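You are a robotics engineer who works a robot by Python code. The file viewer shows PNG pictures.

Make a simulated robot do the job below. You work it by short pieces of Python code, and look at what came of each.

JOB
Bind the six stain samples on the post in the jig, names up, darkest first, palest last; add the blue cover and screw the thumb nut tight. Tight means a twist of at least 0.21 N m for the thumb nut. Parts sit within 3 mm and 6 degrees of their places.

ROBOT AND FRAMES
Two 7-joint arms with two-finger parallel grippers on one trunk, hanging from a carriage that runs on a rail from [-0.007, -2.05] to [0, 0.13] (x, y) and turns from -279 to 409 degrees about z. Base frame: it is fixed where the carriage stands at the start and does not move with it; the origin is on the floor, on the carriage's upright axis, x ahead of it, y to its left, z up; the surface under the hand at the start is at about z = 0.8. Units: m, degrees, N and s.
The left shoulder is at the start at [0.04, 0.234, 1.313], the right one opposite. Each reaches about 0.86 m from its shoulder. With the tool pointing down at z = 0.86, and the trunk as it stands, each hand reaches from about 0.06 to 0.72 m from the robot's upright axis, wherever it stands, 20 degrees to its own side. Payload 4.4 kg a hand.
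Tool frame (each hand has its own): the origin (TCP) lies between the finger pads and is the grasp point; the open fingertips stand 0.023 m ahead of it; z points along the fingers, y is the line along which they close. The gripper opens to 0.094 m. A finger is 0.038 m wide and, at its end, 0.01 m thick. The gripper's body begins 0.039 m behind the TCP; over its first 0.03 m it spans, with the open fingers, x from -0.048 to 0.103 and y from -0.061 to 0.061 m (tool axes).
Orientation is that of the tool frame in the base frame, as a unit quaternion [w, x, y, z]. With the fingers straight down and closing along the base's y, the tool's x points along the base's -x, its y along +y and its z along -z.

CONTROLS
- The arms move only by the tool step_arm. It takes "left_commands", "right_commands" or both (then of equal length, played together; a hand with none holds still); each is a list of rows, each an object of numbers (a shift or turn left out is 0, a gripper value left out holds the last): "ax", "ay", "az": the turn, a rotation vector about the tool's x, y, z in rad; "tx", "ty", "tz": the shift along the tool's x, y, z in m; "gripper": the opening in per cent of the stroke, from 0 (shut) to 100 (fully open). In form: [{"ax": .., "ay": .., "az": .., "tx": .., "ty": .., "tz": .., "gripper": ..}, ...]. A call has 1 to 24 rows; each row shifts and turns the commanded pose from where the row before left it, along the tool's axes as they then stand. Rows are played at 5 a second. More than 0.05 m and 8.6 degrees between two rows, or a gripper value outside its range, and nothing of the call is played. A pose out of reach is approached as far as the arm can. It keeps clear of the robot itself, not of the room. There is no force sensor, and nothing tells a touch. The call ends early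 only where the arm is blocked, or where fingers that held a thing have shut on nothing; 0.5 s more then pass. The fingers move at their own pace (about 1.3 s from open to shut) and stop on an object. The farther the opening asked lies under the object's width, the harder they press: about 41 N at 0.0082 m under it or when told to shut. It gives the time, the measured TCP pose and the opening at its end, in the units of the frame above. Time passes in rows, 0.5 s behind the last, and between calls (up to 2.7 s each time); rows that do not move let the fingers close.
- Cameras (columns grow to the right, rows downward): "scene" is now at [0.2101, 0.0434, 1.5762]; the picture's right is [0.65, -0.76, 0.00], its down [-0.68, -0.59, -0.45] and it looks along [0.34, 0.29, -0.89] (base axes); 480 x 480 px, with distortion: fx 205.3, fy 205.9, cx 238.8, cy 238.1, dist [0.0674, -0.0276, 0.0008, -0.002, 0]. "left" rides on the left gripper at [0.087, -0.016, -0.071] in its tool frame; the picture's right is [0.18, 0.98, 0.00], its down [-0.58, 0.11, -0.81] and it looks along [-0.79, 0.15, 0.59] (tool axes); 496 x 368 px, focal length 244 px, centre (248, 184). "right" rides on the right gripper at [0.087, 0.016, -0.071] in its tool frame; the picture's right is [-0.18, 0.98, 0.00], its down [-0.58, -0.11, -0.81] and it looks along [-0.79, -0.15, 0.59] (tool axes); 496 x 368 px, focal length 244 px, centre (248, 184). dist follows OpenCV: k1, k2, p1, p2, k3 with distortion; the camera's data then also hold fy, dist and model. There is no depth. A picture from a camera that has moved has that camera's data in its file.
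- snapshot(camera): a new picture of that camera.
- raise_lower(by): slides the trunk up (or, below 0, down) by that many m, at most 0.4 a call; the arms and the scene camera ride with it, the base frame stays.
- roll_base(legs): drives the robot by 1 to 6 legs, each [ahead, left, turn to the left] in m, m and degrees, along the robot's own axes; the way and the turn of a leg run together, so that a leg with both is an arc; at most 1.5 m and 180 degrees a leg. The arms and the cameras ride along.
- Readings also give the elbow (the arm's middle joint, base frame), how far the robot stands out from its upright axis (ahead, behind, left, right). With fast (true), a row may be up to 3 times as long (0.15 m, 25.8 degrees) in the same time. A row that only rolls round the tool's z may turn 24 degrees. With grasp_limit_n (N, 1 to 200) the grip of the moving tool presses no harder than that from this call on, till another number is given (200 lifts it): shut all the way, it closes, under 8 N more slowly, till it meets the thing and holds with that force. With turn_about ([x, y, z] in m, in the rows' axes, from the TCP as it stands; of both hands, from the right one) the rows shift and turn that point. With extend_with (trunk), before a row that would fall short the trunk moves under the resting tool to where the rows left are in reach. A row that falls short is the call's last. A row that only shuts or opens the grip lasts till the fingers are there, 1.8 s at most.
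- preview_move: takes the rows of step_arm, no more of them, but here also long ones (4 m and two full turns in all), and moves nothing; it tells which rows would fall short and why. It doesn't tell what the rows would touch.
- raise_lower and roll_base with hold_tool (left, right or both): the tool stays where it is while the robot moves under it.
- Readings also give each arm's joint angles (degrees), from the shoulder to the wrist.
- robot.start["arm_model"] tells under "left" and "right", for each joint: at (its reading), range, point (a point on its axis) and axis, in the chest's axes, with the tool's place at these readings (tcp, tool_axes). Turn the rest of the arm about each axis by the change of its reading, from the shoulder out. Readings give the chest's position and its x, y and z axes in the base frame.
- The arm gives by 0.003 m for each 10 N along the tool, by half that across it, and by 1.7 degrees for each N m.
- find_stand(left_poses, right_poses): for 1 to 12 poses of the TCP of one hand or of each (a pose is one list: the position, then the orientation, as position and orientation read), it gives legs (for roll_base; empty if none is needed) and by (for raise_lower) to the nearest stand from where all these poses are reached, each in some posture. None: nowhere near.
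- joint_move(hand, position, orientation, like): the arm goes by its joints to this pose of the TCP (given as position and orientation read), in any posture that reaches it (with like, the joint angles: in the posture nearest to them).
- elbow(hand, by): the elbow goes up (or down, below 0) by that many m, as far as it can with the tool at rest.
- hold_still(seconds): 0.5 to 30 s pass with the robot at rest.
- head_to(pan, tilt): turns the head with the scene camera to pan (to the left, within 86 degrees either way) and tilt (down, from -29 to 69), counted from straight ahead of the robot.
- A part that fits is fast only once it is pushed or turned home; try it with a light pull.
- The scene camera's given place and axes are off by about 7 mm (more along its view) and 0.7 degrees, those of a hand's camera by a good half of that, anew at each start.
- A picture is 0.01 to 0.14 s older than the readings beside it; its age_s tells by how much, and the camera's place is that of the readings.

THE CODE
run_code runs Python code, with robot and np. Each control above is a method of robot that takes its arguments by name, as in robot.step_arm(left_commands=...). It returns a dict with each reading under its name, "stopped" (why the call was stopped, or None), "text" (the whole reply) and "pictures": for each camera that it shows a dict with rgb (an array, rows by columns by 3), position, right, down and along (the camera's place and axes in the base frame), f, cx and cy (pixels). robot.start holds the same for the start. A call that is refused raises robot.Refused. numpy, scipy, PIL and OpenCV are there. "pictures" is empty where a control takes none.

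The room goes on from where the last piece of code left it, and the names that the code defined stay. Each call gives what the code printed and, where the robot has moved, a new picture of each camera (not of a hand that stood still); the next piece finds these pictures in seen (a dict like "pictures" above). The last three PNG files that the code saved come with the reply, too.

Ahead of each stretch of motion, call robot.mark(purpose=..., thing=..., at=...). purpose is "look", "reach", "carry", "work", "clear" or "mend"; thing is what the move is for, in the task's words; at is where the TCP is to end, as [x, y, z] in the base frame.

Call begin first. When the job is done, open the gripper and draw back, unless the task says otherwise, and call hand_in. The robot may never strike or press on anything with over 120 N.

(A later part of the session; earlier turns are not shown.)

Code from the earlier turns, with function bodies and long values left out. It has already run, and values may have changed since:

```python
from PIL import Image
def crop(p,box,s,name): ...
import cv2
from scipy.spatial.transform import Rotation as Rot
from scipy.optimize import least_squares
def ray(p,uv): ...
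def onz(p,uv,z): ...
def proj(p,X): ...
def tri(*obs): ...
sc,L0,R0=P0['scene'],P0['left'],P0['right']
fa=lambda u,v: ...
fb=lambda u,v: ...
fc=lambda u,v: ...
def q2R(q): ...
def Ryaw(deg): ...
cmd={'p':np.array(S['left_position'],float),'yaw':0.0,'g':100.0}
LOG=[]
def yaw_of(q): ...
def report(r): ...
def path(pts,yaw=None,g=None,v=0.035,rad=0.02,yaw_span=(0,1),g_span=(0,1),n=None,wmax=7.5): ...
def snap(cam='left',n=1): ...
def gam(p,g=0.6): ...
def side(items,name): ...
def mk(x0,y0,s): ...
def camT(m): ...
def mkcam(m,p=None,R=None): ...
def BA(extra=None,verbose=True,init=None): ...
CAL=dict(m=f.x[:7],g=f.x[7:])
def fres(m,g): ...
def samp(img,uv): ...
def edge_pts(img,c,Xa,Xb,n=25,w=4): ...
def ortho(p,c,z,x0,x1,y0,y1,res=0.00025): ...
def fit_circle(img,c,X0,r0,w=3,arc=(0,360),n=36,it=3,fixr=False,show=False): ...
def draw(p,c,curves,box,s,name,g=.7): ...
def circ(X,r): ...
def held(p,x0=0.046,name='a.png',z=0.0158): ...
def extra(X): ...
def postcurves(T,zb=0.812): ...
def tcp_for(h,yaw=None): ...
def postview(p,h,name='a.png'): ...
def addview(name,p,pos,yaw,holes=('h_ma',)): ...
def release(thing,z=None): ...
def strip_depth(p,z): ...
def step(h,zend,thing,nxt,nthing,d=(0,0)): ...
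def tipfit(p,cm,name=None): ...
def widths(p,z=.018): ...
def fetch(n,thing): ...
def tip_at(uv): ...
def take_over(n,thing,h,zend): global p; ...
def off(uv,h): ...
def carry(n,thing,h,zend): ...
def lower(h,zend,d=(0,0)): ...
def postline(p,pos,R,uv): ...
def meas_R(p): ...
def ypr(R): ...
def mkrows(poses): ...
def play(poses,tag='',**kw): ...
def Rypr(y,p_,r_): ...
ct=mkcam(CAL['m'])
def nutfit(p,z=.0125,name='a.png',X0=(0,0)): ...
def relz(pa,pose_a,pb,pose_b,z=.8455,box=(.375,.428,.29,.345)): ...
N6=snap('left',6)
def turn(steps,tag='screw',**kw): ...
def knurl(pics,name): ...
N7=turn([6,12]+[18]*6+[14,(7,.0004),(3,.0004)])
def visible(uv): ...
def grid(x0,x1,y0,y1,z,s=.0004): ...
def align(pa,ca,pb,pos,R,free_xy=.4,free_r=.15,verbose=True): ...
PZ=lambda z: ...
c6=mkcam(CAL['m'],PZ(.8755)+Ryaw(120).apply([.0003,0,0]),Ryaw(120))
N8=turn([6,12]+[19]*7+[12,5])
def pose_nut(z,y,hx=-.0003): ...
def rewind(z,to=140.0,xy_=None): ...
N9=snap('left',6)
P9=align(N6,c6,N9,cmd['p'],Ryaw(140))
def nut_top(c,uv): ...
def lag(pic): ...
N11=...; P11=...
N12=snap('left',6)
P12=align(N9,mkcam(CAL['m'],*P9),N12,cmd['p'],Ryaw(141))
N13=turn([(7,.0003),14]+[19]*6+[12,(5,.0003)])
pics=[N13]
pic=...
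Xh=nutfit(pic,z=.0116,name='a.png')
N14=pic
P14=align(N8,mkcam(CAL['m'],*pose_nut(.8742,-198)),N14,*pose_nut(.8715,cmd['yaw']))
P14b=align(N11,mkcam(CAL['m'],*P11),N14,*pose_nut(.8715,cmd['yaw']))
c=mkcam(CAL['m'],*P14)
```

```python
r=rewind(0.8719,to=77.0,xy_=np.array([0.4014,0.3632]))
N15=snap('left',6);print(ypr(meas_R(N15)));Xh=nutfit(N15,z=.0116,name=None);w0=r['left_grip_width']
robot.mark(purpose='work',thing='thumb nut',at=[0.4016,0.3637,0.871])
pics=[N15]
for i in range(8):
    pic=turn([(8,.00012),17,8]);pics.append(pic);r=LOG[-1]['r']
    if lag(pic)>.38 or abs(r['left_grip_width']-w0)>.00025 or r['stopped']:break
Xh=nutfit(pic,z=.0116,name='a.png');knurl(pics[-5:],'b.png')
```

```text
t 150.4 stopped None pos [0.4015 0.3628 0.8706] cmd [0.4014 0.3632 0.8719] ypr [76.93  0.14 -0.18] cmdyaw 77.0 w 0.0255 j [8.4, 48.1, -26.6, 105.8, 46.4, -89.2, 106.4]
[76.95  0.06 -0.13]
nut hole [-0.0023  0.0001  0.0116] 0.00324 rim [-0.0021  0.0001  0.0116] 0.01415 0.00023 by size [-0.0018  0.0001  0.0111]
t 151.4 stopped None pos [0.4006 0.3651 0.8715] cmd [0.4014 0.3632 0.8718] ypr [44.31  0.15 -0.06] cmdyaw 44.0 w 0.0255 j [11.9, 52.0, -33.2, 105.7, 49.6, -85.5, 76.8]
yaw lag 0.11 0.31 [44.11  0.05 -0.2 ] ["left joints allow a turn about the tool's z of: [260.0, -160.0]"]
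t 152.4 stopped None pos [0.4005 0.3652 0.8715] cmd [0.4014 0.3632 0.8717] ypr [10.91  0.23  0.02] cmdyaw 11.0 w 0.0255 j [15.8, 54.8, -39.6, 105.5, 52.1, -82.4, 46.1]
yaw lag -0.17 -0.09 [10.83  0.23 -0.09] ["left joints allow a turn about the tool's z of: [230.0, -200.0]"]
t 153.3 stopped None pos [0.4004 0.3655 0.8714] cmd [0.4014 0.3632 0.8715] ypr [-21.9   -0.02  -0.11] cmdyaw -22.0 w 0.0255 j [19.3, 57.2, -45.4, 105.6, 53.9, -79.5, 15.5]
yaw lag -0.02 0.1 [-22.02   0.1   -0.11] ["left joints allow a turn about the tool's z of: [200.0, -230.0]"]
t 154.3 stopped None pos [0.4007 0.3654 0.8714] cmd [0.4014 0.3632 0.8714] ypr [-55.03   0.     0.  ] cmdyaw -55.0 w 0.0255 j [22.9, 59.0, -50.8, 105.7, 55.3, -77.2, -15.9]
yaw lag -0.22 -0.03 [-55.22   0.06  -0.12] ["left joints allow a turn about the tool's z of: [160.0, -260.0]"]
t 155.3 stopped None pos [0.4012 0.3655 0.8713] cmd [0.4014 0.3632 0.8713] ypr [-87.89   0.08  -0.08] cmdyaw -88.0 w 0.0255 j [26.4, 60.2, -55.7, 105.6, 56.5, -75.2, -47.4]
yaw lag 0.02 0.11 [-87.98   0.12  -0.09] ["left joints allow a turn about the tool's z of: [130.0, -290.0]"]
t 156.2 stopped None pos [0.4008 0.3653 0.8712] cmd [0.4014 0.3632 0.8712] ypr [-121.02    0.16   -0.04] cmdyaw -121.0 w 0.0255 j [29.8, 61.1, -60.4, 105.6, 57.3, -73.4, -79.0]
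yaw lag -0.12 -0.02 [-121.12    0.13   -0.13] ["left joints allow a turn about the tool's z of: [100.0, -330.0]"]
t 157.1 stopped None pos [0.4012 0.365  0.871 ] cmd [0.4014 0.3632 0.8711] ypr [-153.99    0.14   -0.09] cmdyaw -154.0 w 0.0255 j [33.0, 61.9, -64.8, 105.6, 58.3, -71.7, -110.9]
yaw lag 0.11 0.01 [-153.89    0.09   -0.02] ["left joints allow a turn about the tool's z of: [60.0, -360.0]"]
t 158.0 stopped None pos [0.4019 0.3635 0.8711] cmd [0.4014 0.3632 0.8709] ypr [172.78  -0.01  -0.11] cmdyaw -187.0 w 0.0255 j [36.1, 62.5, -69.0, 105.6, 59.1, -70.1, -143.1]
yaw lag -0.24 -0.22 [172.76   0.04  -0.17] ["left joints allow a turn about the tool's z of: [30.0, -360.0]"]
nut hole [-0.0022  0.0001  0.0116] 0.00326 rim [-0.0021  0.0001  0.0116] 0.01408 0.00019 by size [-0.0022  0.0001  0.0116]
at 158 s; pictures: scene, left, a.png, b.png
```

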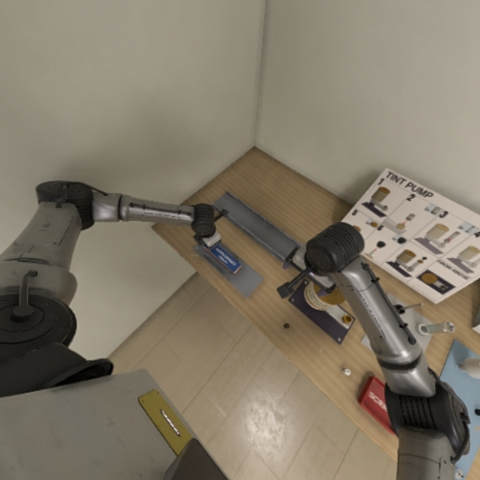

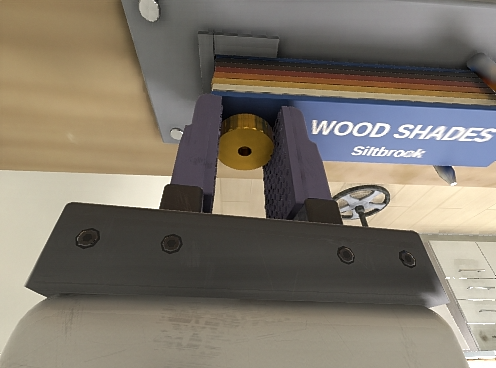

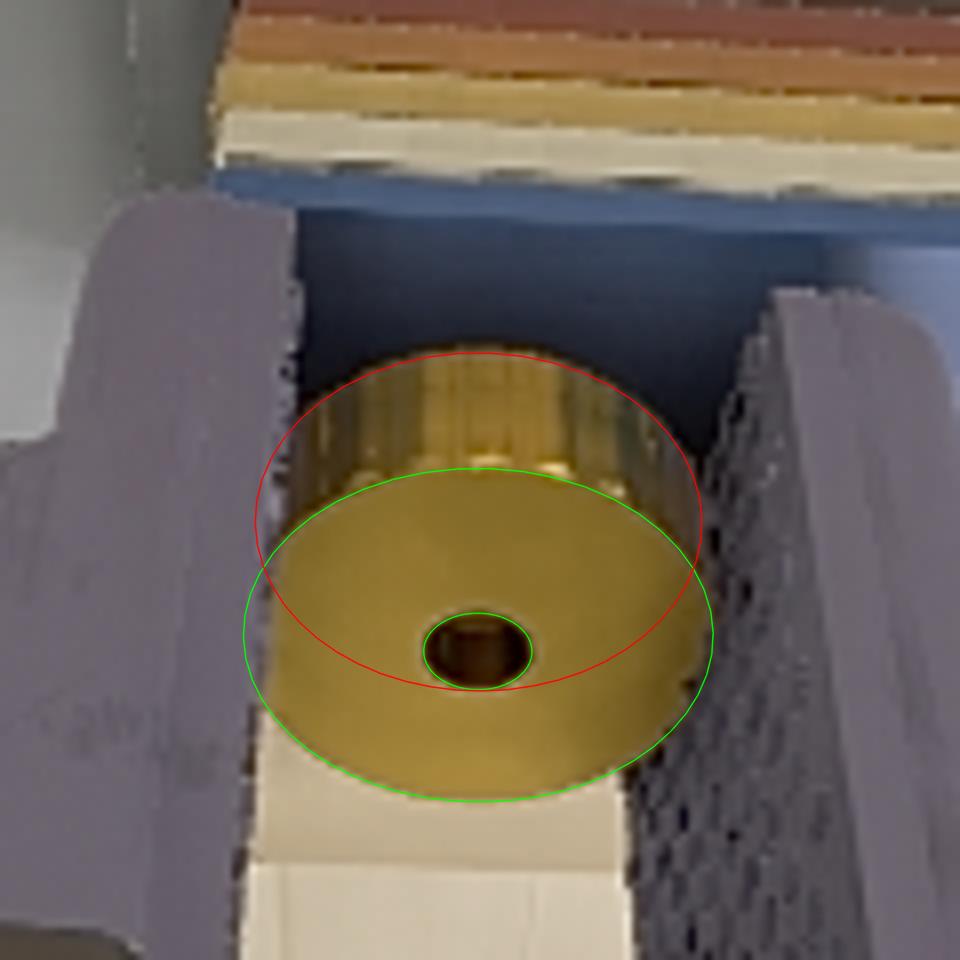

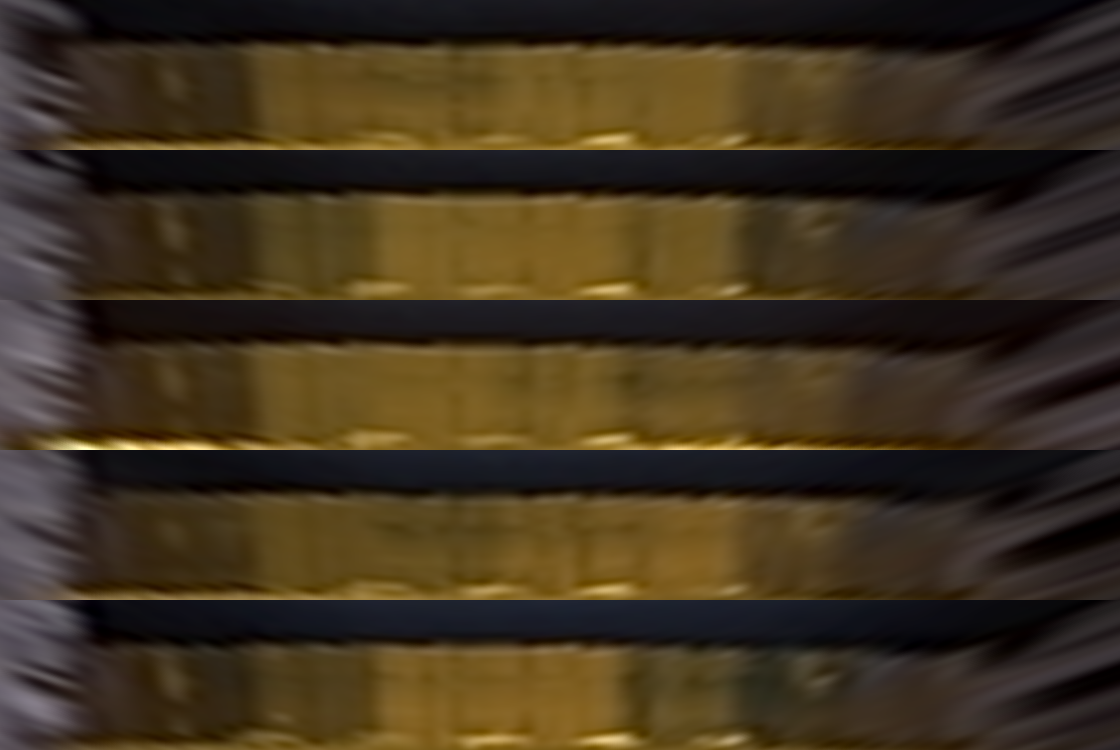

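```python
N16=pic;pics4=pics
P16=align(N8,mkcam(CAL['m'],*pose_nut(.8742,-198)),N16,*pose_nut(.8705,cmd['yaw'],-.0015),free_xy=1);print('nut top',nut_top(mkcam(CAL['m'],*P16),proj(ct,Xh)))
P16b=align(N14,mkcam(CAL['m'],*P14),N16,*pose_nut(.8705,cmd['yaw'],-.0015),free_xy=1);print('nut top',nut_top(mkcam(CAL['m'],*P16b),proj(ct,Xh)))
# height of the nut against the cover's edge, view by view
for k,pk in enumerate(pics4):
    y=77-33*k;Xk=nutfit(pk,z=.0116,name=None,X0=(-.002,0))
    ref=(N7,mkcam(CAL['m'],*pose_nut(.875,-30))) if -80<y<50 else (N6,c6) if y>50 else (N8,mkcam(CAL['m'],*pose_nut(.8742,-198)))
    try:
        Pk=align(*ref,pk,*pose_nut(.871,y,-.0015),free_xy=.3,free_r=.1);print(y,'nut top',nut_top(mkcam(CAL['m'],*Pk),proj(ct,Xk)))
    except Exception as e:print(y,e)
side([(gam(x,.5),(232,138,258,162),12) for x in(N6,N8,N11,N14,N16)],'a.png')
```

```text
4 pos [0.4023 0.3633 0.8697] rot [-0.18  0.07 -0.14] rms 0.18
nut top [0.4016 0.3635 0.8596]
5 pos [0.4023 0.3633 0.8698] rot [-0.13  0.06 -0.17] rms 0.15
nut top [0.4016 0.3635 0.8596]
nut hole [-0.0022  0.0001  0.0116] 0.00325 rim [-0.0021  0.0001  0.0116] 0.01415 0.00023 by size [-0.0018  0.0001  0.0111]
1 pos [0.4013 0.3622 0.8715] rot [-0. -0.  0.] rms 0.05
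77 nut top [0.4016 0.3637 0.8607]
nut hole [-0.0022  0.0001  0.0116] 0.00326 rim [-0.0021  0.      0.0116] 0.01417 0.00025 by size [-0.0016  0.      0.011 ]
2 pos [0.4008 0.3628 0.8719] rot [ 0.1  -0.05 -0.1 ] rms 0.18
44 nut top [0.4017 0.3636 0.8613]
nut hole [-0.0022  0.0001  0.0116] 0.00325 rim [-0.002   0.0002  0.0116] 0.01418 0.00021 by size [-0.0015  0.      0.0109]
4 pos [0.4004 0.3635 0.8713] rot [ 0.08 -0.06 -0.1 ] rms 0.26
11 nut top [0.4016 0.3637 0.8607]
nut hole [-0.0022  0.0001  0.0116] 0.00325 rim [-0.0021  0.0002  0.0116] 0.01414 0.00022 by size [-0.0018  0.0001  0.0112]
8 pos [0.4007 0.3641 0.8707] rot [-0.15  0.07  0.06] rms 0.13
-22 nut top [0.4016 0.3636 0.8603]
nut hole [-0.0022  0.0001  0.0116] 0.00324 rim [-0.0022  0.0001  0.0116] 0.01415 0.00023 by size [-0.0017  0.0001  0.0111]
5 pos [0.4002 0.3647 0.8713] rot [-0.02  0.05 -0.2 ] rms 0.18
-55 nut top [0.4012 0.3633 0.8602]
nut hole [-0.0022  0.0001  0.0116] 0.00326 rim [-0.0021  0.0002  0.0116] 0.01416 0.00026 by size [-0.0017  0.      0.0111]
1 pos [0.4011 0.3644 0.8719] rot [-0.09  0.05 -0.02] rms 0.39
-88 nut top [0.401  0.3636 0.8617]
nut hole [-0.0022  0.0001  0.0116] 0.00317 rim [-0.0023  0.0002  0.0116] 0.01435 0.00022 by size [-0.0006 -0.0002  0.01  ]
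0 pos [0.4024 0.365  0.871 ] rot [0. 0. 0.] rms 0.0
-121 nut top [0.4016 0.3637 0.8601]
nut hole [-0.0022  0.0001  0.0116] 0.00325 rim [-0.0021  0.0002  0.0116] 0.01413 0.00025 by size [-0.0018  0.0001  0.0113]
1 pos [0.4027 0.3644 0.8706] rot [ 0.01  0.01 -0.05] rms 0.38
-154 nut top [0.4015 0.3639 0.8598]
nut hole [-0.0022  0.0001  0.0116] 0.00326 rim [-0.0021  0.0002  0.0116] 0.01409 0.0002 by size [-0.0021  0.0001  0.0115]
4 pos [0.4024 0.3634 0.8699] rot [-0.14  0.07 -0.17] rms 0.2
-187 nut top [0.4016 0.3636 0.8596]
at 158 s; pictures: a.png
```

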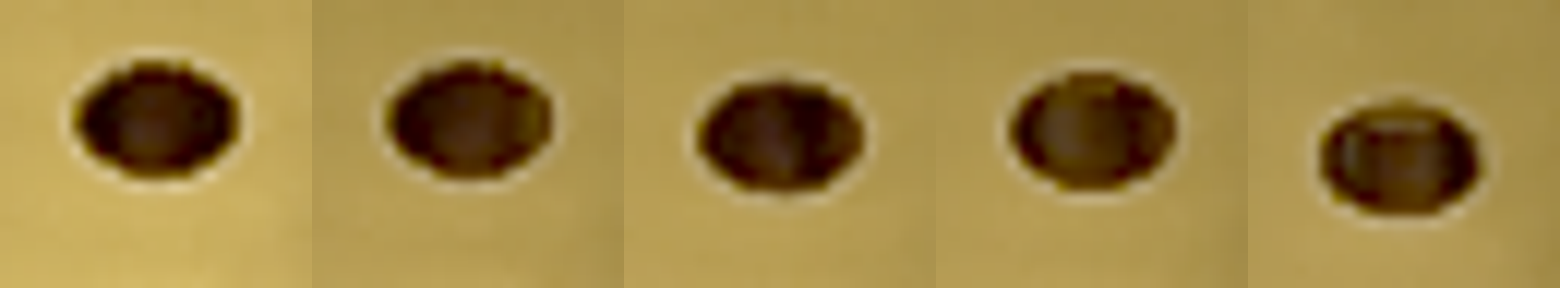

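```python
def rewind_open(z,to,xy_):
    p=np.r_[xy_,z];y=cmd['yaw'];p0=cmd['p'].copy()
    robot.mark(purpose='reach',thing='thumb nut',at=[float(v) for v in p])
    ps=[(p0,y,42)]
    tot=to-y;n=int(np.ceil((tot-46)/23.5));st=[7,16]+[(tot-46)/n]*n+[16,7]
    for a in st:y+=a;ps.append((p,y,None))
    return play(ps,'rewind')
r=rewind_open(0.872,128.0,np.array([0.4015,0.3635]))
N17=snap('left',8);print(ypr(meas_R(N17)));Xh=nutfit(N17,z=.012,name='a.png')
for ref in((N6,c6),(N9,mkcam(CAL['m'],*P9)),(N12,mkcam(CAL['m'],*P12))):
    P17=align(*ref,N17,cmd['p'],Ryaw(128),free_xy=1);print('nut top',nut_top(mkcam(CAL['m'],*P17),proj(ct,Xh)))
side([(gam(x,.5),(232,138,258,162),12) for x in(N11,N14,N15,N16,N17)],'b.png')
```

```text
t 162.3 stopped None pos [0.4002 0.3642 0.8725] cmd [0.4015 0.3635 0.872 ] ypr [128.46   0.05  -0.15] cmdyaw 128.0 w 0.0393 j [4.3, 40.4, -16.2, 105.9, 40.0, -95.7, 151.0]
[128.29   0.01  -0.2 ]
nut hole [-0.0004 -0.      0.012 ] 0.00324 rim [-0.0003  0.0001  0.012 ] 0.01401 0.00016 by size [-0.0007  0.      0.0123]
2 pos [0.4019 0.3631 0.8719] rot [0.32 0.06 0.48] rms 0.22
nut top [0.4015 0.3636 0.8596]
3 pos [0.4018 0.3631 0.8717] rot [ 0.37 -0.01  0.41] rms 0.16
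nut top [0.4015 0.3636 0.8595]
3 pos [0.4018 0.3631 0.8716] rot [0.38 0.03 0.41] rms 0.18
nut top [0.4015 0.3636 0.8595]
at 162 s; pictures: scene, left, a.png, b.png
```

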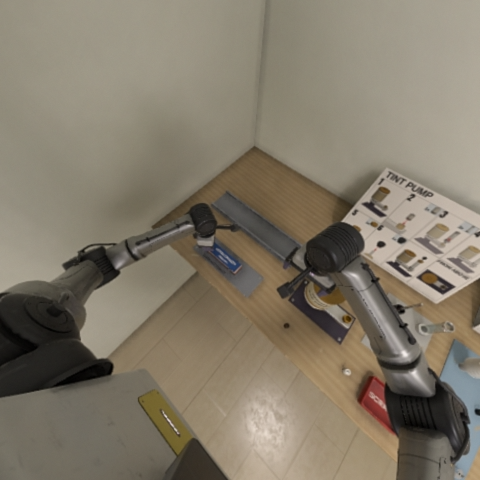

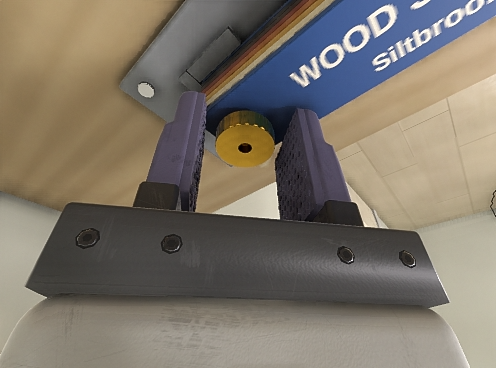

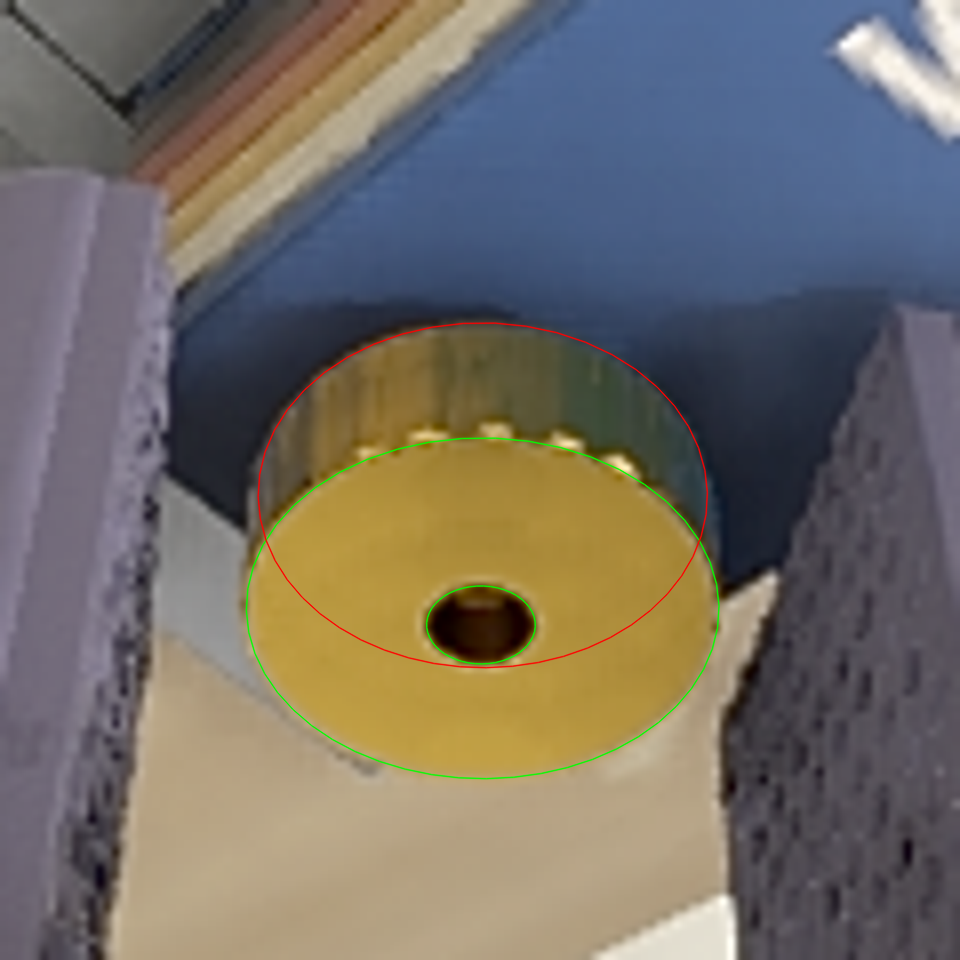

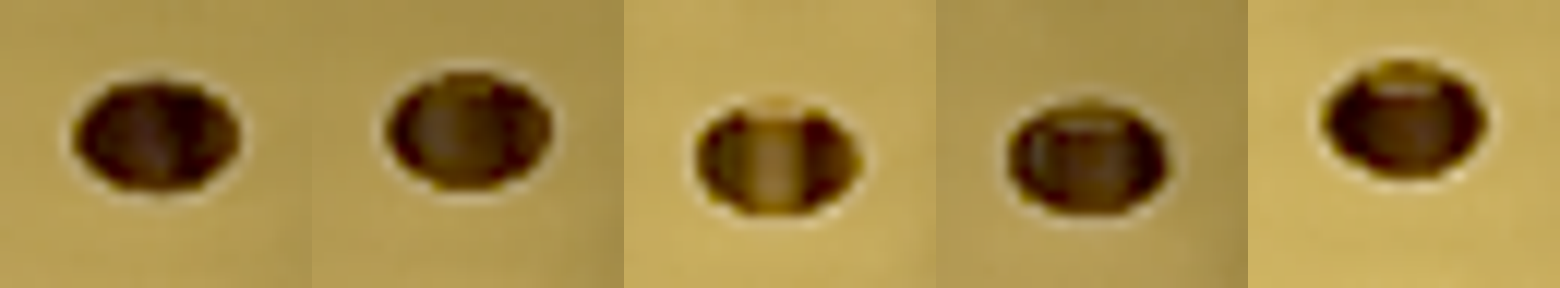

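```python
robot.mark(purpose='work',thing='thumb nut',at=[0.4016,0.3637,0.871])
r=play([(cmd['p'],cmd['yaw'],0)],'grip',grasp_limit_n=24);w0=r['left_grip_width']
N18=snap('left',6);pics=[N18]
for i in range(9):
    pic=turn([(8,.0001),17,8]);pics.append(pic);r=LOG[-1]['r']
    if lag(pic)>.45 or abs(r['left_grip_width']-w0)>.00025 or r['stopped']:break
Xh=nutfit(pic,z=.012,name='a.png');knurl(pics[-5:],'b.png')
```

```text
t 163.8 stopped None pos [0.4002 0.3642 0.8723] cmd [0.4015 0.3635 0.872 ] ypr [128.3   0.    0. ] cmdyaw 128.0 w 0.0255 j [4.3, 40.4, -16.3, 105.8, 40.1, -95.8, 150.8]
t 164.8 stopped None pos [0.4002 0.3642 0.8722] cmd [0.4015 0.3635 0.8719] ypr [94.94  0.01 -0.16] cmdyaw 95.0 w 0.0254 j [7.0, 45.9, -23.3, 105.8, 44.6, -91.3, 122.4]
yaw lag -0.0 -0.06 [95.    0.04 -0.01] ["left joints allow a turn about the tool's z of: [310.0, -110.0]"]
t 165.9 stopped None pos [0.4002 0.3643 0.8721] cmd [0.4015 0.3635 0.8718] ypr [61.85  0.06 -0.1 ] cmdyaw 62.0 w 0.0254 j [10.3, 50.3, -30.2, 105.8, 48.1, -87.2, 93.2]
yaw lag -0.11 -0.15 [61.89 -0.03 -0.11] ["left joints allow a turn about the tool's z of: [280.0, -140.0]"]
t 166.8 stopped None pos [0.4003 0.3645 0.872 ] cmd [0.4015 0.3635 0.8717] ypr [28.96 -0.08 -0.14] cmdyaw 29.0 w 0.0254 j [14.7, 54.2, -37.9, 105.7, 51.4, -83.1, 63.6]
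yaw lag -0.05 -0.04 [28.95 -0.01 -0.03] ["left joints allow a turn about the tool's z of: [250.0, -180.0]"]
t 167.7 stopped None pos [0.4007 0.3649 0.8714] cmd [0.4015 0.3635 0.8716] ypr [-3.78 -0.   -0.11] cmdyaw -4.0 w 0.0254 j [18.4, 56.6, -43.8, 105.6, 53.3, -80.3, 33.1]
yaw lag 0.19 0.22 [-3.81  0.1  -0.04] ["left joints allow a turn about the tool's z of: [210.0, -210.0]"]
t 168.7 stopped None pos [0.4007 0.3651 0.8713] cmd [0.4015 0.3635 0.8715] ypr [-36.72   0.     0.  ] cmdyaw -37.0 w 0.0254 j [22.0, 58.4, -49.2, 105.6, 54.9, -77.9, 1.9]
yaw lag 0.26 0.28 [-36.74   0.    -0.12] ["left joints allow a turn about the tool's z of: [180.0, -240.0]"]
t 169.8 stopped None pos [0.4008 0.3652 0.8712] cmd [0.4015 0.3635 0.8714] ypr [-69.64   0.     0.  ] cmdyaw -70.0 w 0.0254 j [25.4, 59.8, -54.2, 105.6, 56.1, -75.7, -29.6]
yaw lag 0.22 0.36 [-69.78  -0.02   0.04] ["left joints allow a turn about the tool's z of: [150.0, -280.0]"]
t 170.8 stopped None pos [0.4009 0.3647 0.8712] cmd [0.4015 0.3635 0.8713] ypr [-102.18    0.18    0.14] cmdyaw -103.0 w 0.0255 j [28.7, 60.9, -58.9, 105.7, 57.1, -73.9, -60.6]
yaw lag 0.88 0.82 [-102.12    0.04    0.17] ["left joints allow a turn about the tool's z of: [110.0, -310.0]"]
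nut hole [-0.0002 -0.0001  0.012 ] 0.00321 rim [-0.0002  0.      0.012 ] 0.01402 0.00021 by size [-0.0005  0.      0.0123]
at 171 s; pictures: scene, left, a.png, b.png
```

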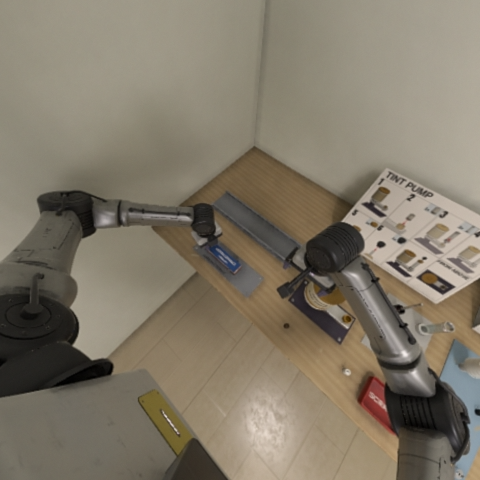

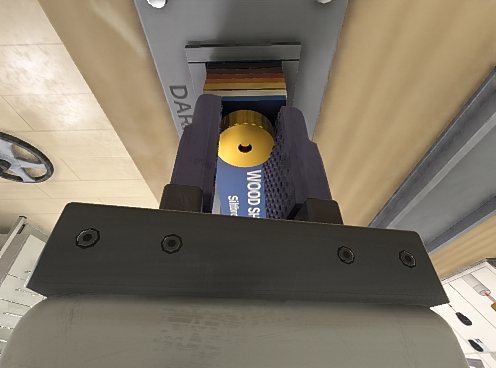

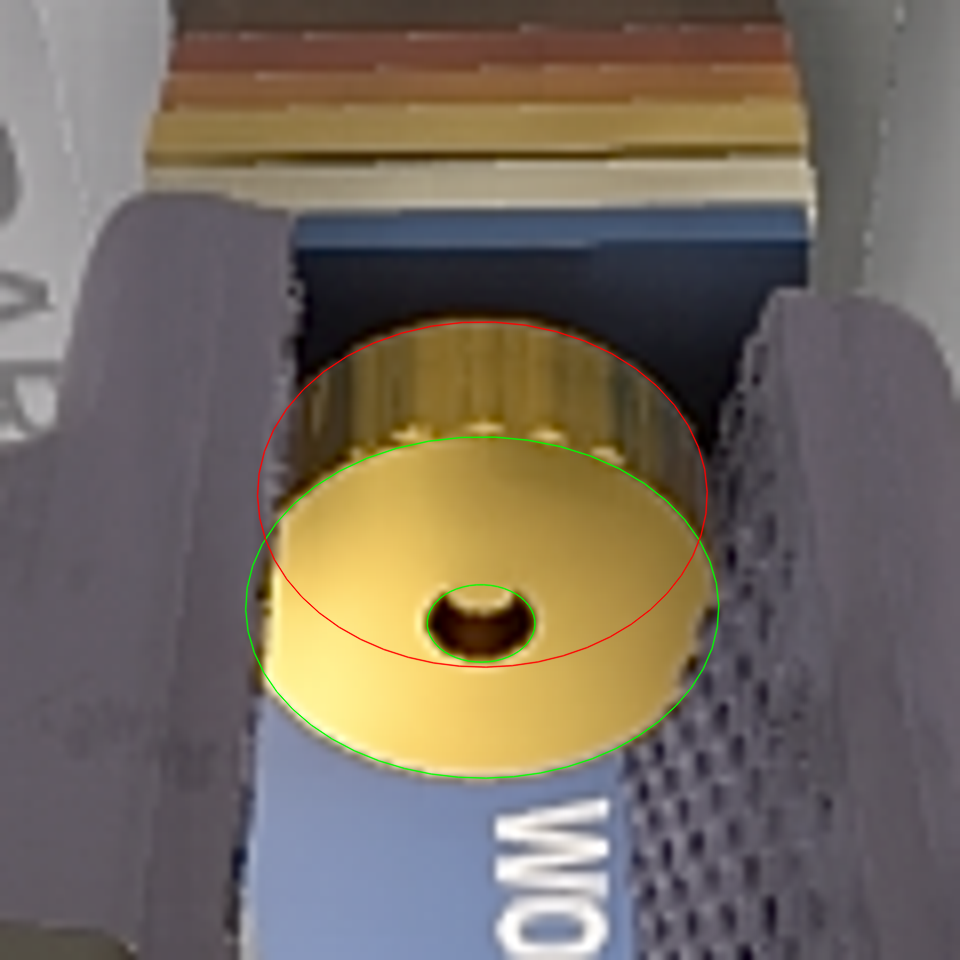

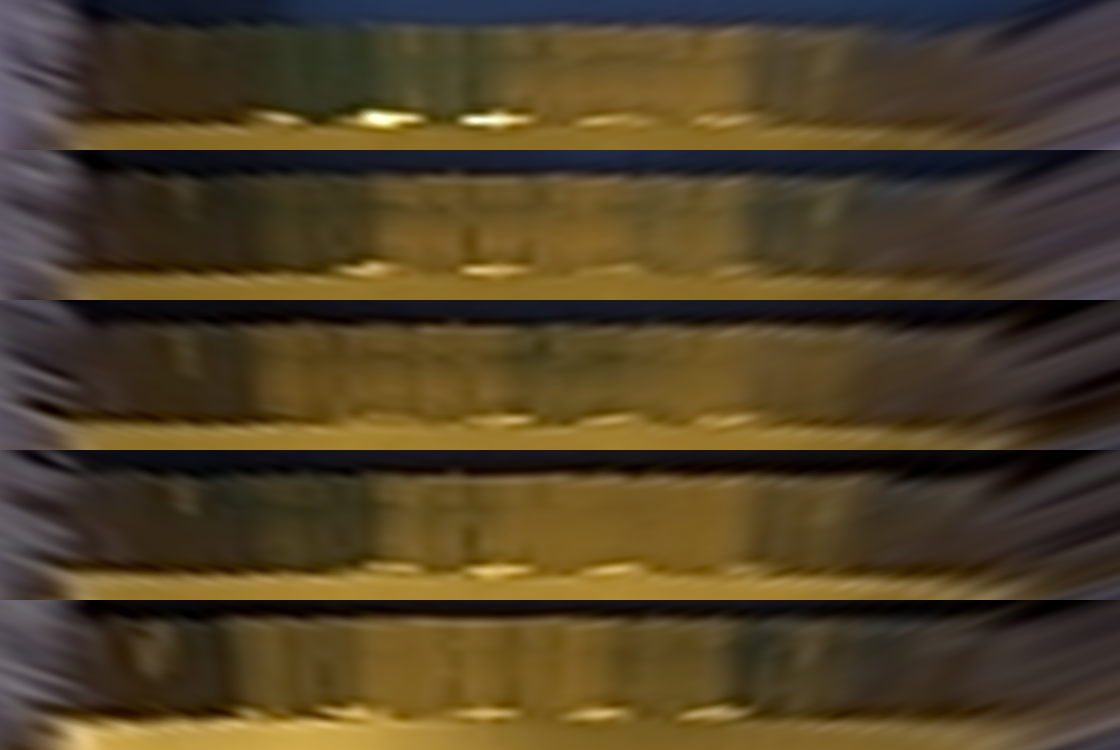

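```python
N19=pic
N20=turn([2,3,2]);knurl([pics[-2],N19,N20],'b.png');nutfit(N20,z=.012,name='a.png')
```

```text
t 171.6 stopped None pos [0.401  0.3651 0.8712] cmd [0.4015 0.3635 0.8713] ypr [-109.06    0.03    0.16] cmdyaw -110.0 w 0.0259 j [29.3, 61.1, -59.8, 105.6, 57.4, -73.3, -67.4]
yaw lag 0.88 0.94 [-109.12    0.04    0.2 ] ["left joints allow a turn about the tool's z of: [110.0, -320.0]"]
nut hole [-0.0005  0.      0.012 ] 0.00319 rim [-0.0006  0.      0.012 ] 0.01407 0.00022 by size [-0.0005  0.      0.012 ]
at 172 s; pictures: scene, left, b.png, a.png
```

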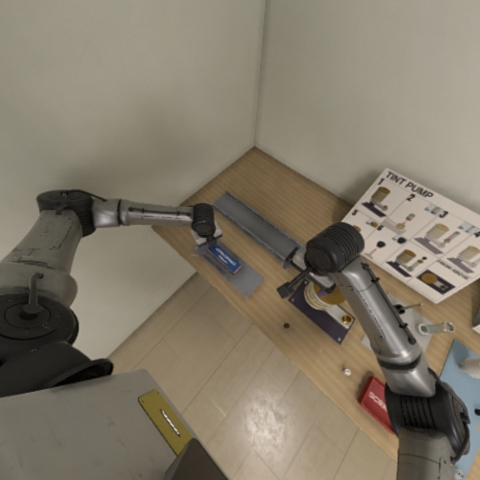

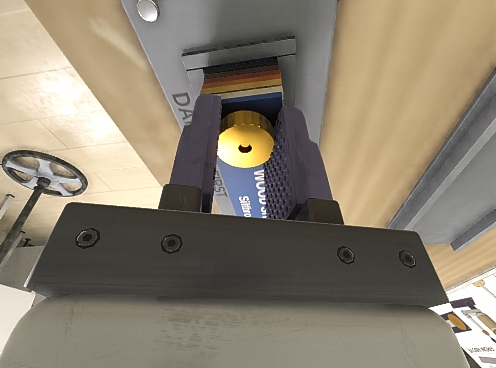

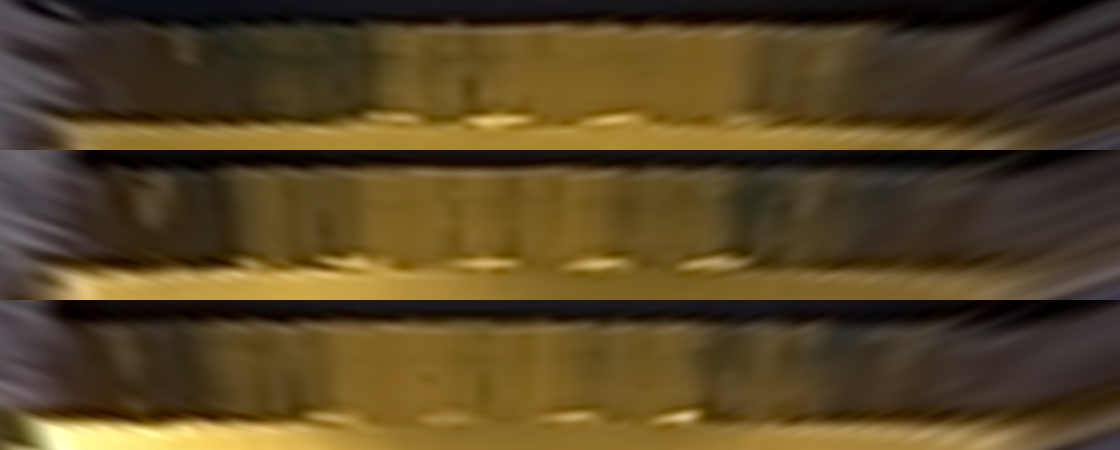

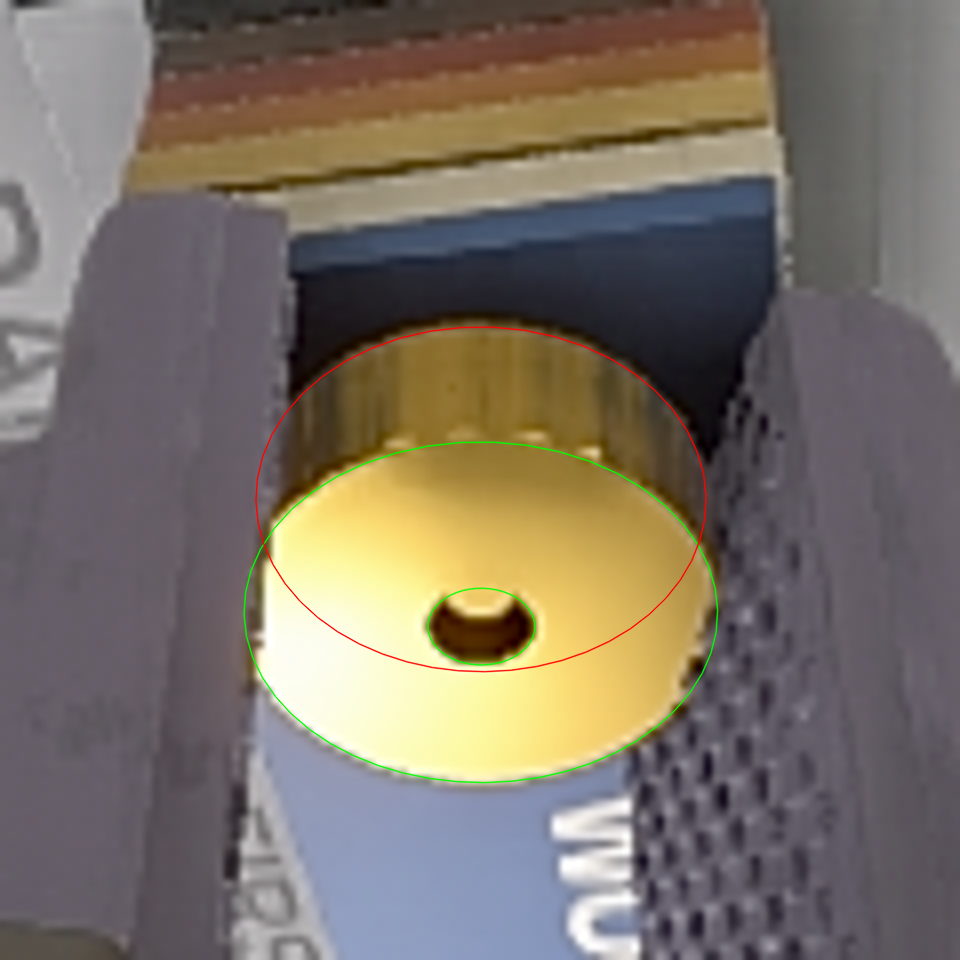

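```python
robot.mark(purpose='clear',thing='thumb nut',at=[0.39,0.385,0.98])
r=play([(cmd['p'],cmd['yaw'],55)],'release')
N21=snap('left',8);print(ypr(meas_R(N21)),'lag',lag(N21))
g0=cv2.cvtColor(N20['rgb'],cv2.COLOR_RGB2GRAY);g1=cv2.cvtColor(N21['rgb'],cv2.COLOR_RGB2GRAY)
yy,xx=np.mgrid[:368,:496];mask=((yy<185)&((xx<105)|(xx>385)|(yy<75))).astype(np.uint8)*255
g1=np.clip(g1*(g0[mask>0].mean()/g1[mask>0].mean()),0,255).astype(np.uint8)
p0=cv2.goodFeaturesToTrack(g0,80,.03,5,mask=mask);p1,st,er=cv2.calcOpticalFlowPyrLK(g0,g1,p0,None,winSize=(15,15),maxLevel=1)
p0=p0[st[:,0]==1,0]+.5;p1=p1[st[:,0]==1,0]+.5
pos=np.array([.4016,.3637,.871]);R=Ryaw(-109.1);c=mkcam(CAL['m'],pos,R)
Xs=np.array([onz(c,u,.1 if (u[0]<100 and u[1]>100) else .81) for u in p0])
f=least_squares(lambda x:np.r_[(proj(mkcam(CAL['m'],pos+x[:3]*1e-3,Rot.from_rotvec(np.radians(x[3:]))*R),Xs)-p1).ravel()/.15,x[:3]],np.zeros(6),loss='soft_l1',jac='3-point');print(len(p0),'spring-back mm, deg',f.x)
knurl([N20,N21],'b.png')
```

```text
t 172.6 stopped None pos [0.3997 0.3633 0.8711] cmd [0.4015 0.3635 0.8713] ypr [-109.95   -0.07    0.09] cmdyaw -110.0 w 0.0518 j [29.4, 61.1, -59.9, 105.6, 57.3, -73.3, -68.1]
[-110.     -0.04    0.08] lag -2.842170943040401e-14
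49 spring-back mm, deg [-0.8074 -0.601  -1.0238  0.119   0.1558 -0.8044]
at 173 s; pictures: scene, left, b.png
```

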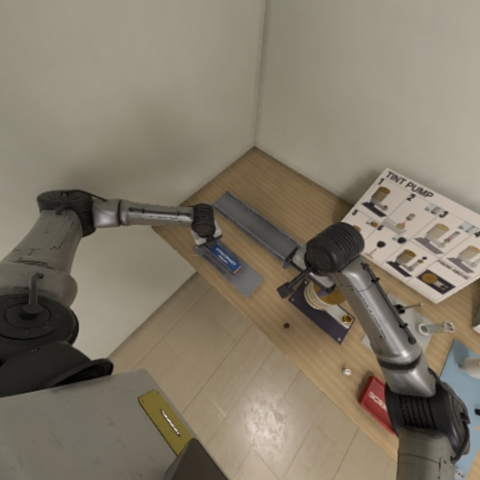

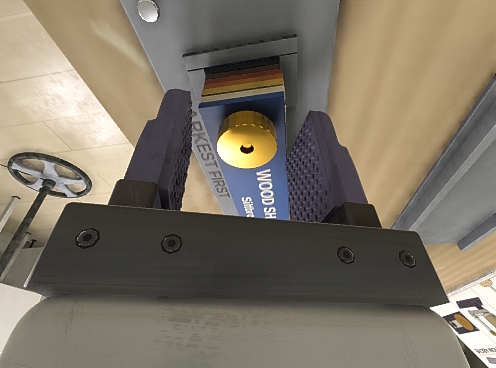

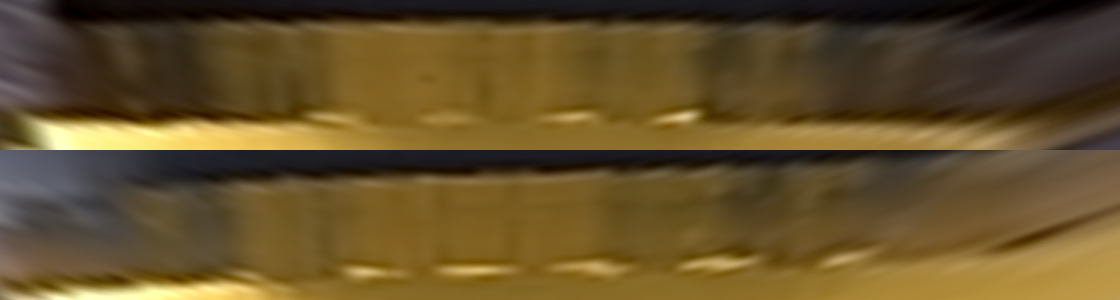

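```python
robot.mark(purpose='clear',thing='thumb nut',at=[0.395,0.40,1.0])
p0=cmd['p'];r=play(path([[p0[0],p0[1],0.93],[0.395,0.40,1.0]],g=100,rad=.03),'clear',grasp_limit_n=200)
Z=snap('left',6);cz=mkcam(CAL['m'],cmd['p'],Ryaw(cmd['yaw']))
rect=lambda z:[[.3816,.3797,z],[.4216,.3797,z],[.4209,.2147,z],[.3809,.2147,z],[.3816,.3797,z]]
i1=draw(Z,cz,[(rect(.8455),(0,255,0)),(circ([.4016,.3637,.859],.014),(255,0,0))],(190,0,330,170),5,None);i2=draw(Z,cz,[],(190,0,330,170),5,None)
Image.fromarray(np.hstack([i1,i2])).save('a.png')
sZ=snap('scene',5);side([(sc,(170,160,480,480),2.2),(sZ,(170,160,480,480),2.2)],'b.png')
```

```text
t 174.2 stopped None pos [0.3955 0.3932 1.0005] cmd [0.395 0.4   1.   ] ypr [-110.05   -0.45    0.24] cmdyaw -110.0 w 0.0939 j [35.5, 73.4, -53.0, 117.5, 70.5, -82.0, -69.5]
at 174 s; pictures: scene, right, left, a.png, b.png
```

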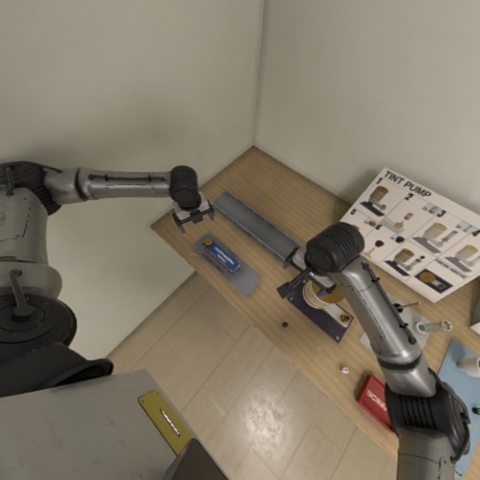

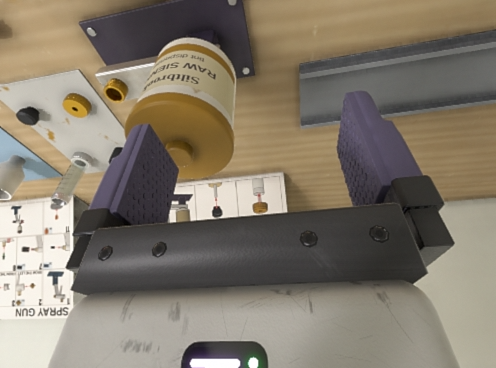

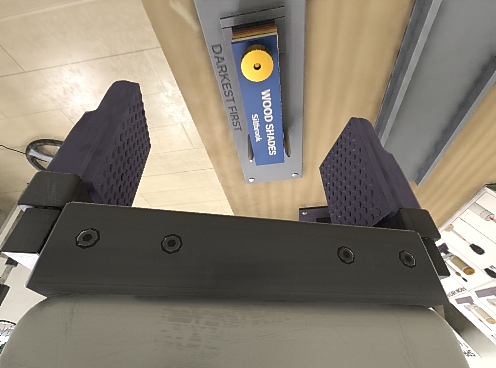

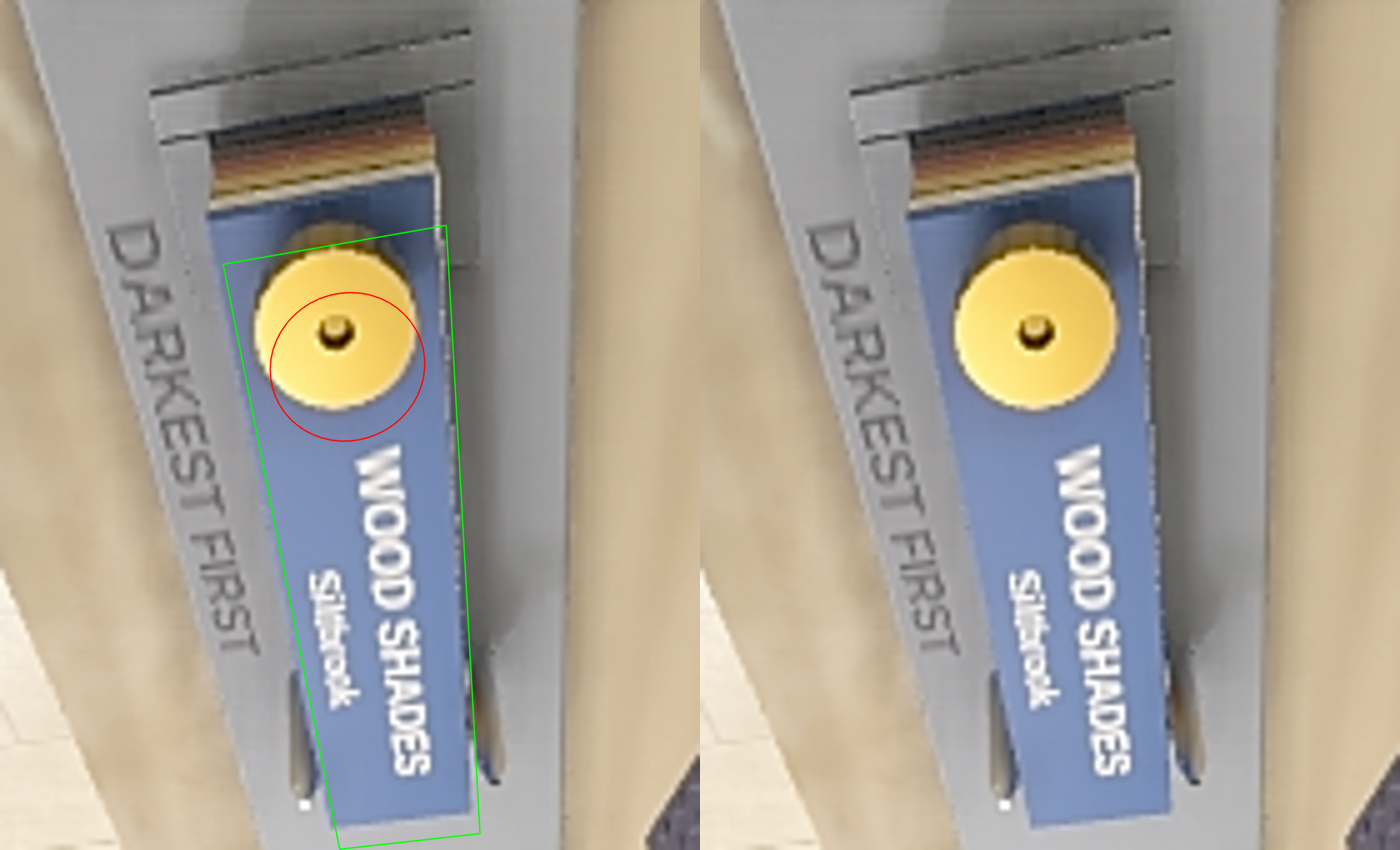

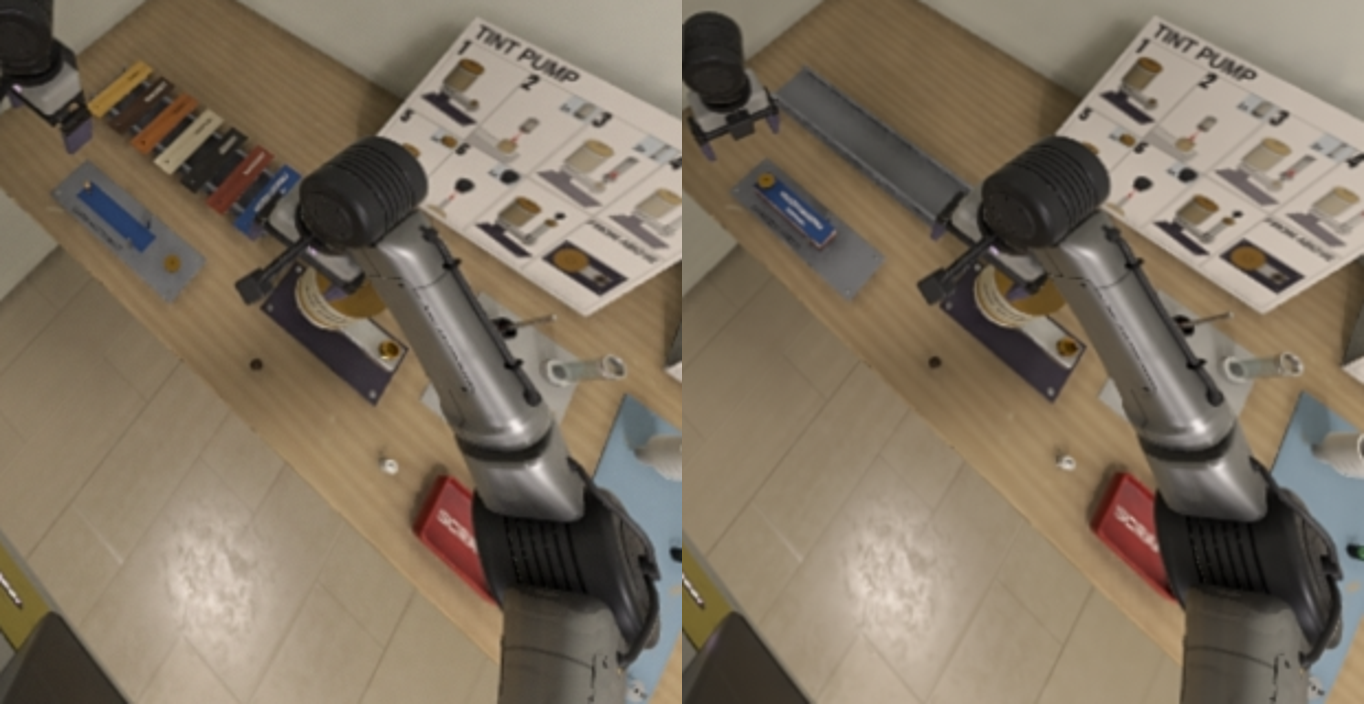

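```python
print(r['text'])
print([(l['tag'],l['r']['left_elbow'][1],l['r']['stands out'][2],l['r']['chest position'][1]) for l in LOG if l['r']['stands out'][2]>.625])
print('wall foot',[onz(sc,uv,0) for uv in((113,352),(150,316),(190,277))],'table corner',onz(sc,(255,147),.8),onz(sc,(151,226),.8))
```

```text
t: 174.2
left_position: [0.3955, 0.3932, 1.0005]
left_orientation: [0.004, 0.819, 0.573, -0.002]
left_grip_width: 0.0939
left_joint angles: [35.5, 73.4, -53.0, 117.5, 70.5, -82.0, -69.5]
left_elbow: [0.1329, 0.5851, 1.2158]
right_position: [0.4491, 0.0202, 1.0739]
right_orientation: [0.001, 0.001, 1.0, -0.002]
right_grip_width: 0.0942
right_joint angles: [55.5, 8.8, -61.7, 102.4, 57.9, -115.2, 77.5]
right_elbow: [0.3545, -0.2653, 1.1127]
left joints allow a turn about the tool's z of: [100.0, -240.0]
trunk travel left (down, up): [-0.45, 0.32]
robot x, y, heading: [-0.0006, 0.0007, -0.1]
stands out: [0.497, 0.094, 0.66, 0.336]
chest position: [0.0011, -0.0036, 1.3118]
chest axes: [[1.0, -0.0009, 0.0006], [0.0009, 1.0, -0.0035], [-0.0006, 0.0035, 1.0]]
head pan, tilt: [40.9, 63.4]
[('screw', 0.5569, 0.632, -0.0003), ('screw', 0.5548, 0.631, -0.0003), ('screw', 0.5477, 0.628, -0.0002), ('screw', 0.5496, 0.629, -0.0001), ('screw', 0.5525, 0.63, -0.0003), ('screw', 0.5537, 0.631, -0.0002), ('screw', 0.5577, 0.631, -0.0003), ('screw', 0.5484, 0.628, 0.0), ('screw', 0.5498, 0.629, 0.0001), ('screw', 0.5482, 0.63, -0.0001), ('screw', 0.5498, 0.631, -0.0002), ('screw', 0.5442, 0.627, -0.0002), ('screw', 0.5485, 0.629, -0.0002), ('screw', 0.5512, 0.629, -0.0003), ('release', 0.5512, 0.629, -0.0003), ('clear', 0.5851, 0.66, -0.0036)]
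wall foot [array([-0.3585,  0.6381,  0.    ]), array([-0.07  ,  0.6331,  0.    ]), array([0.3032, 0.6269, 0.    ])] table corner [0.9733 0.589  0.8   ] [0.3013 0.6216 0.8   ]
at 174 s; pictures: none, as the robot has not moved
```

```python
robot.mark(purpose='mend',thing='left elbow off the side wall',at=[0.40,0.30,0.98])
r=play(path([[0.40,0.30,0.98]],n=6),'offwall');print(r['text'])
Z=snap('left',6);sZ=snap('scene',5);side([(sc,(170,160,480,480),2.2),(sZ,(170,160,480,480),2.2)],'b.png')
```

```text
t 175.5 stopped stopped in row 3 (left hand): the arm was blocked; the commanded pose is now the measured one pos [0.394  0.3887 0.997 ] cmd [0.4  0.3  0.98] ypr [-109.79   -0.07    0.09] cmdyaw -110.0 w 0.0939 j [35.6, 72.6, -53.3, 117.9, 69.8, -82.6, -68.3]
t: 175.5
left_position: [0.394, 0.3887, 0.997]
left_orientation: [0.001, 0.818, 0.575, 0.0]
left_grip_width: 0.0939
left_joint angles: [35.6, 72.6, -53.3, 117.9, 69.8, -82.6, -68.3]
left_elbow: [0.1338, 0.582, 1.2154]
right_position: [0.4468, 0.021, 1.0737]
right_orientation: [0.0, 0.0, 1.0, -0.002]
right_grip_width: 0.0942
right_joint angles: [55.4, 8.9, -61.8, 102.4, 57.9, -115.2, 77.4]
right_elbow: [0.3563, -0.2637, 1.1122]
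left joints allow a turn about the tool's z of: [100.0, -260.0]
trunk travel left (down, up): [-0.449, 0.321]
robot x, y, heading: [-0.0006, 0.0012, -0.1]
stands out: [0.495, 0.094, 0.66, 0.335]
chest position: [-0.001, -0.002, 1.3128]
chest axes: [[1.0, 0.0003, -0.0006], [-0.0003, 1.0, -0.0025], [0.0006, 0.0025, 1.0]]
head pan, tilt: [40.9, 63.4]
stopped in row 3 (left hand): the arm was blocked; the commanded pose is now the measured one
t: 175.5
left_position: [0.394, 0.3887, 0.997]
left_orientation: [0.001, 0.818, 0.575, 0.0]
left_grip_width: 0.0939
left_joint angles: [35.6, 72.6, -53.3, 117.9, 69.8, -82.6, -68.3]
left_elbow: [0.1338, 0.582, 1.2154]
right_position: [0.4468, 0.021, 1.0737]
right_orientation: [0.0, 0.0, 1.0, -0.002]
right_grip_width: 0.0942
right_joint angles: [55.4, 8.9, -61.8, 102.4, 57.9, -115.2, 77.4]
right_elbow: [0.3563, -0.2637, 1.1122]
left joints allow a turn about the tool's z of: [100.0, -260.0]
trunk travel left (down, up): [-0.449, 0.321]
robot x, y, heading: [-0.0006, 0.0012, -0.1]
stands out: [0.495, 0.094, 0.66, 0.335]
chest position: [-0.001, -0.002, 1.3128]
chest axes: [[1.0, 0.0003, -0.0006], [-0.0003, 1.0, -0.0025], [0.0006, 0.0025, 1.0]]
head pan, tilt: [40.9, 63.4]
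stopped in row 3 (left hand): the arm was blocked; the commanded pose is now the measured one
at 176 s; pictures: scene, left, b.png
```

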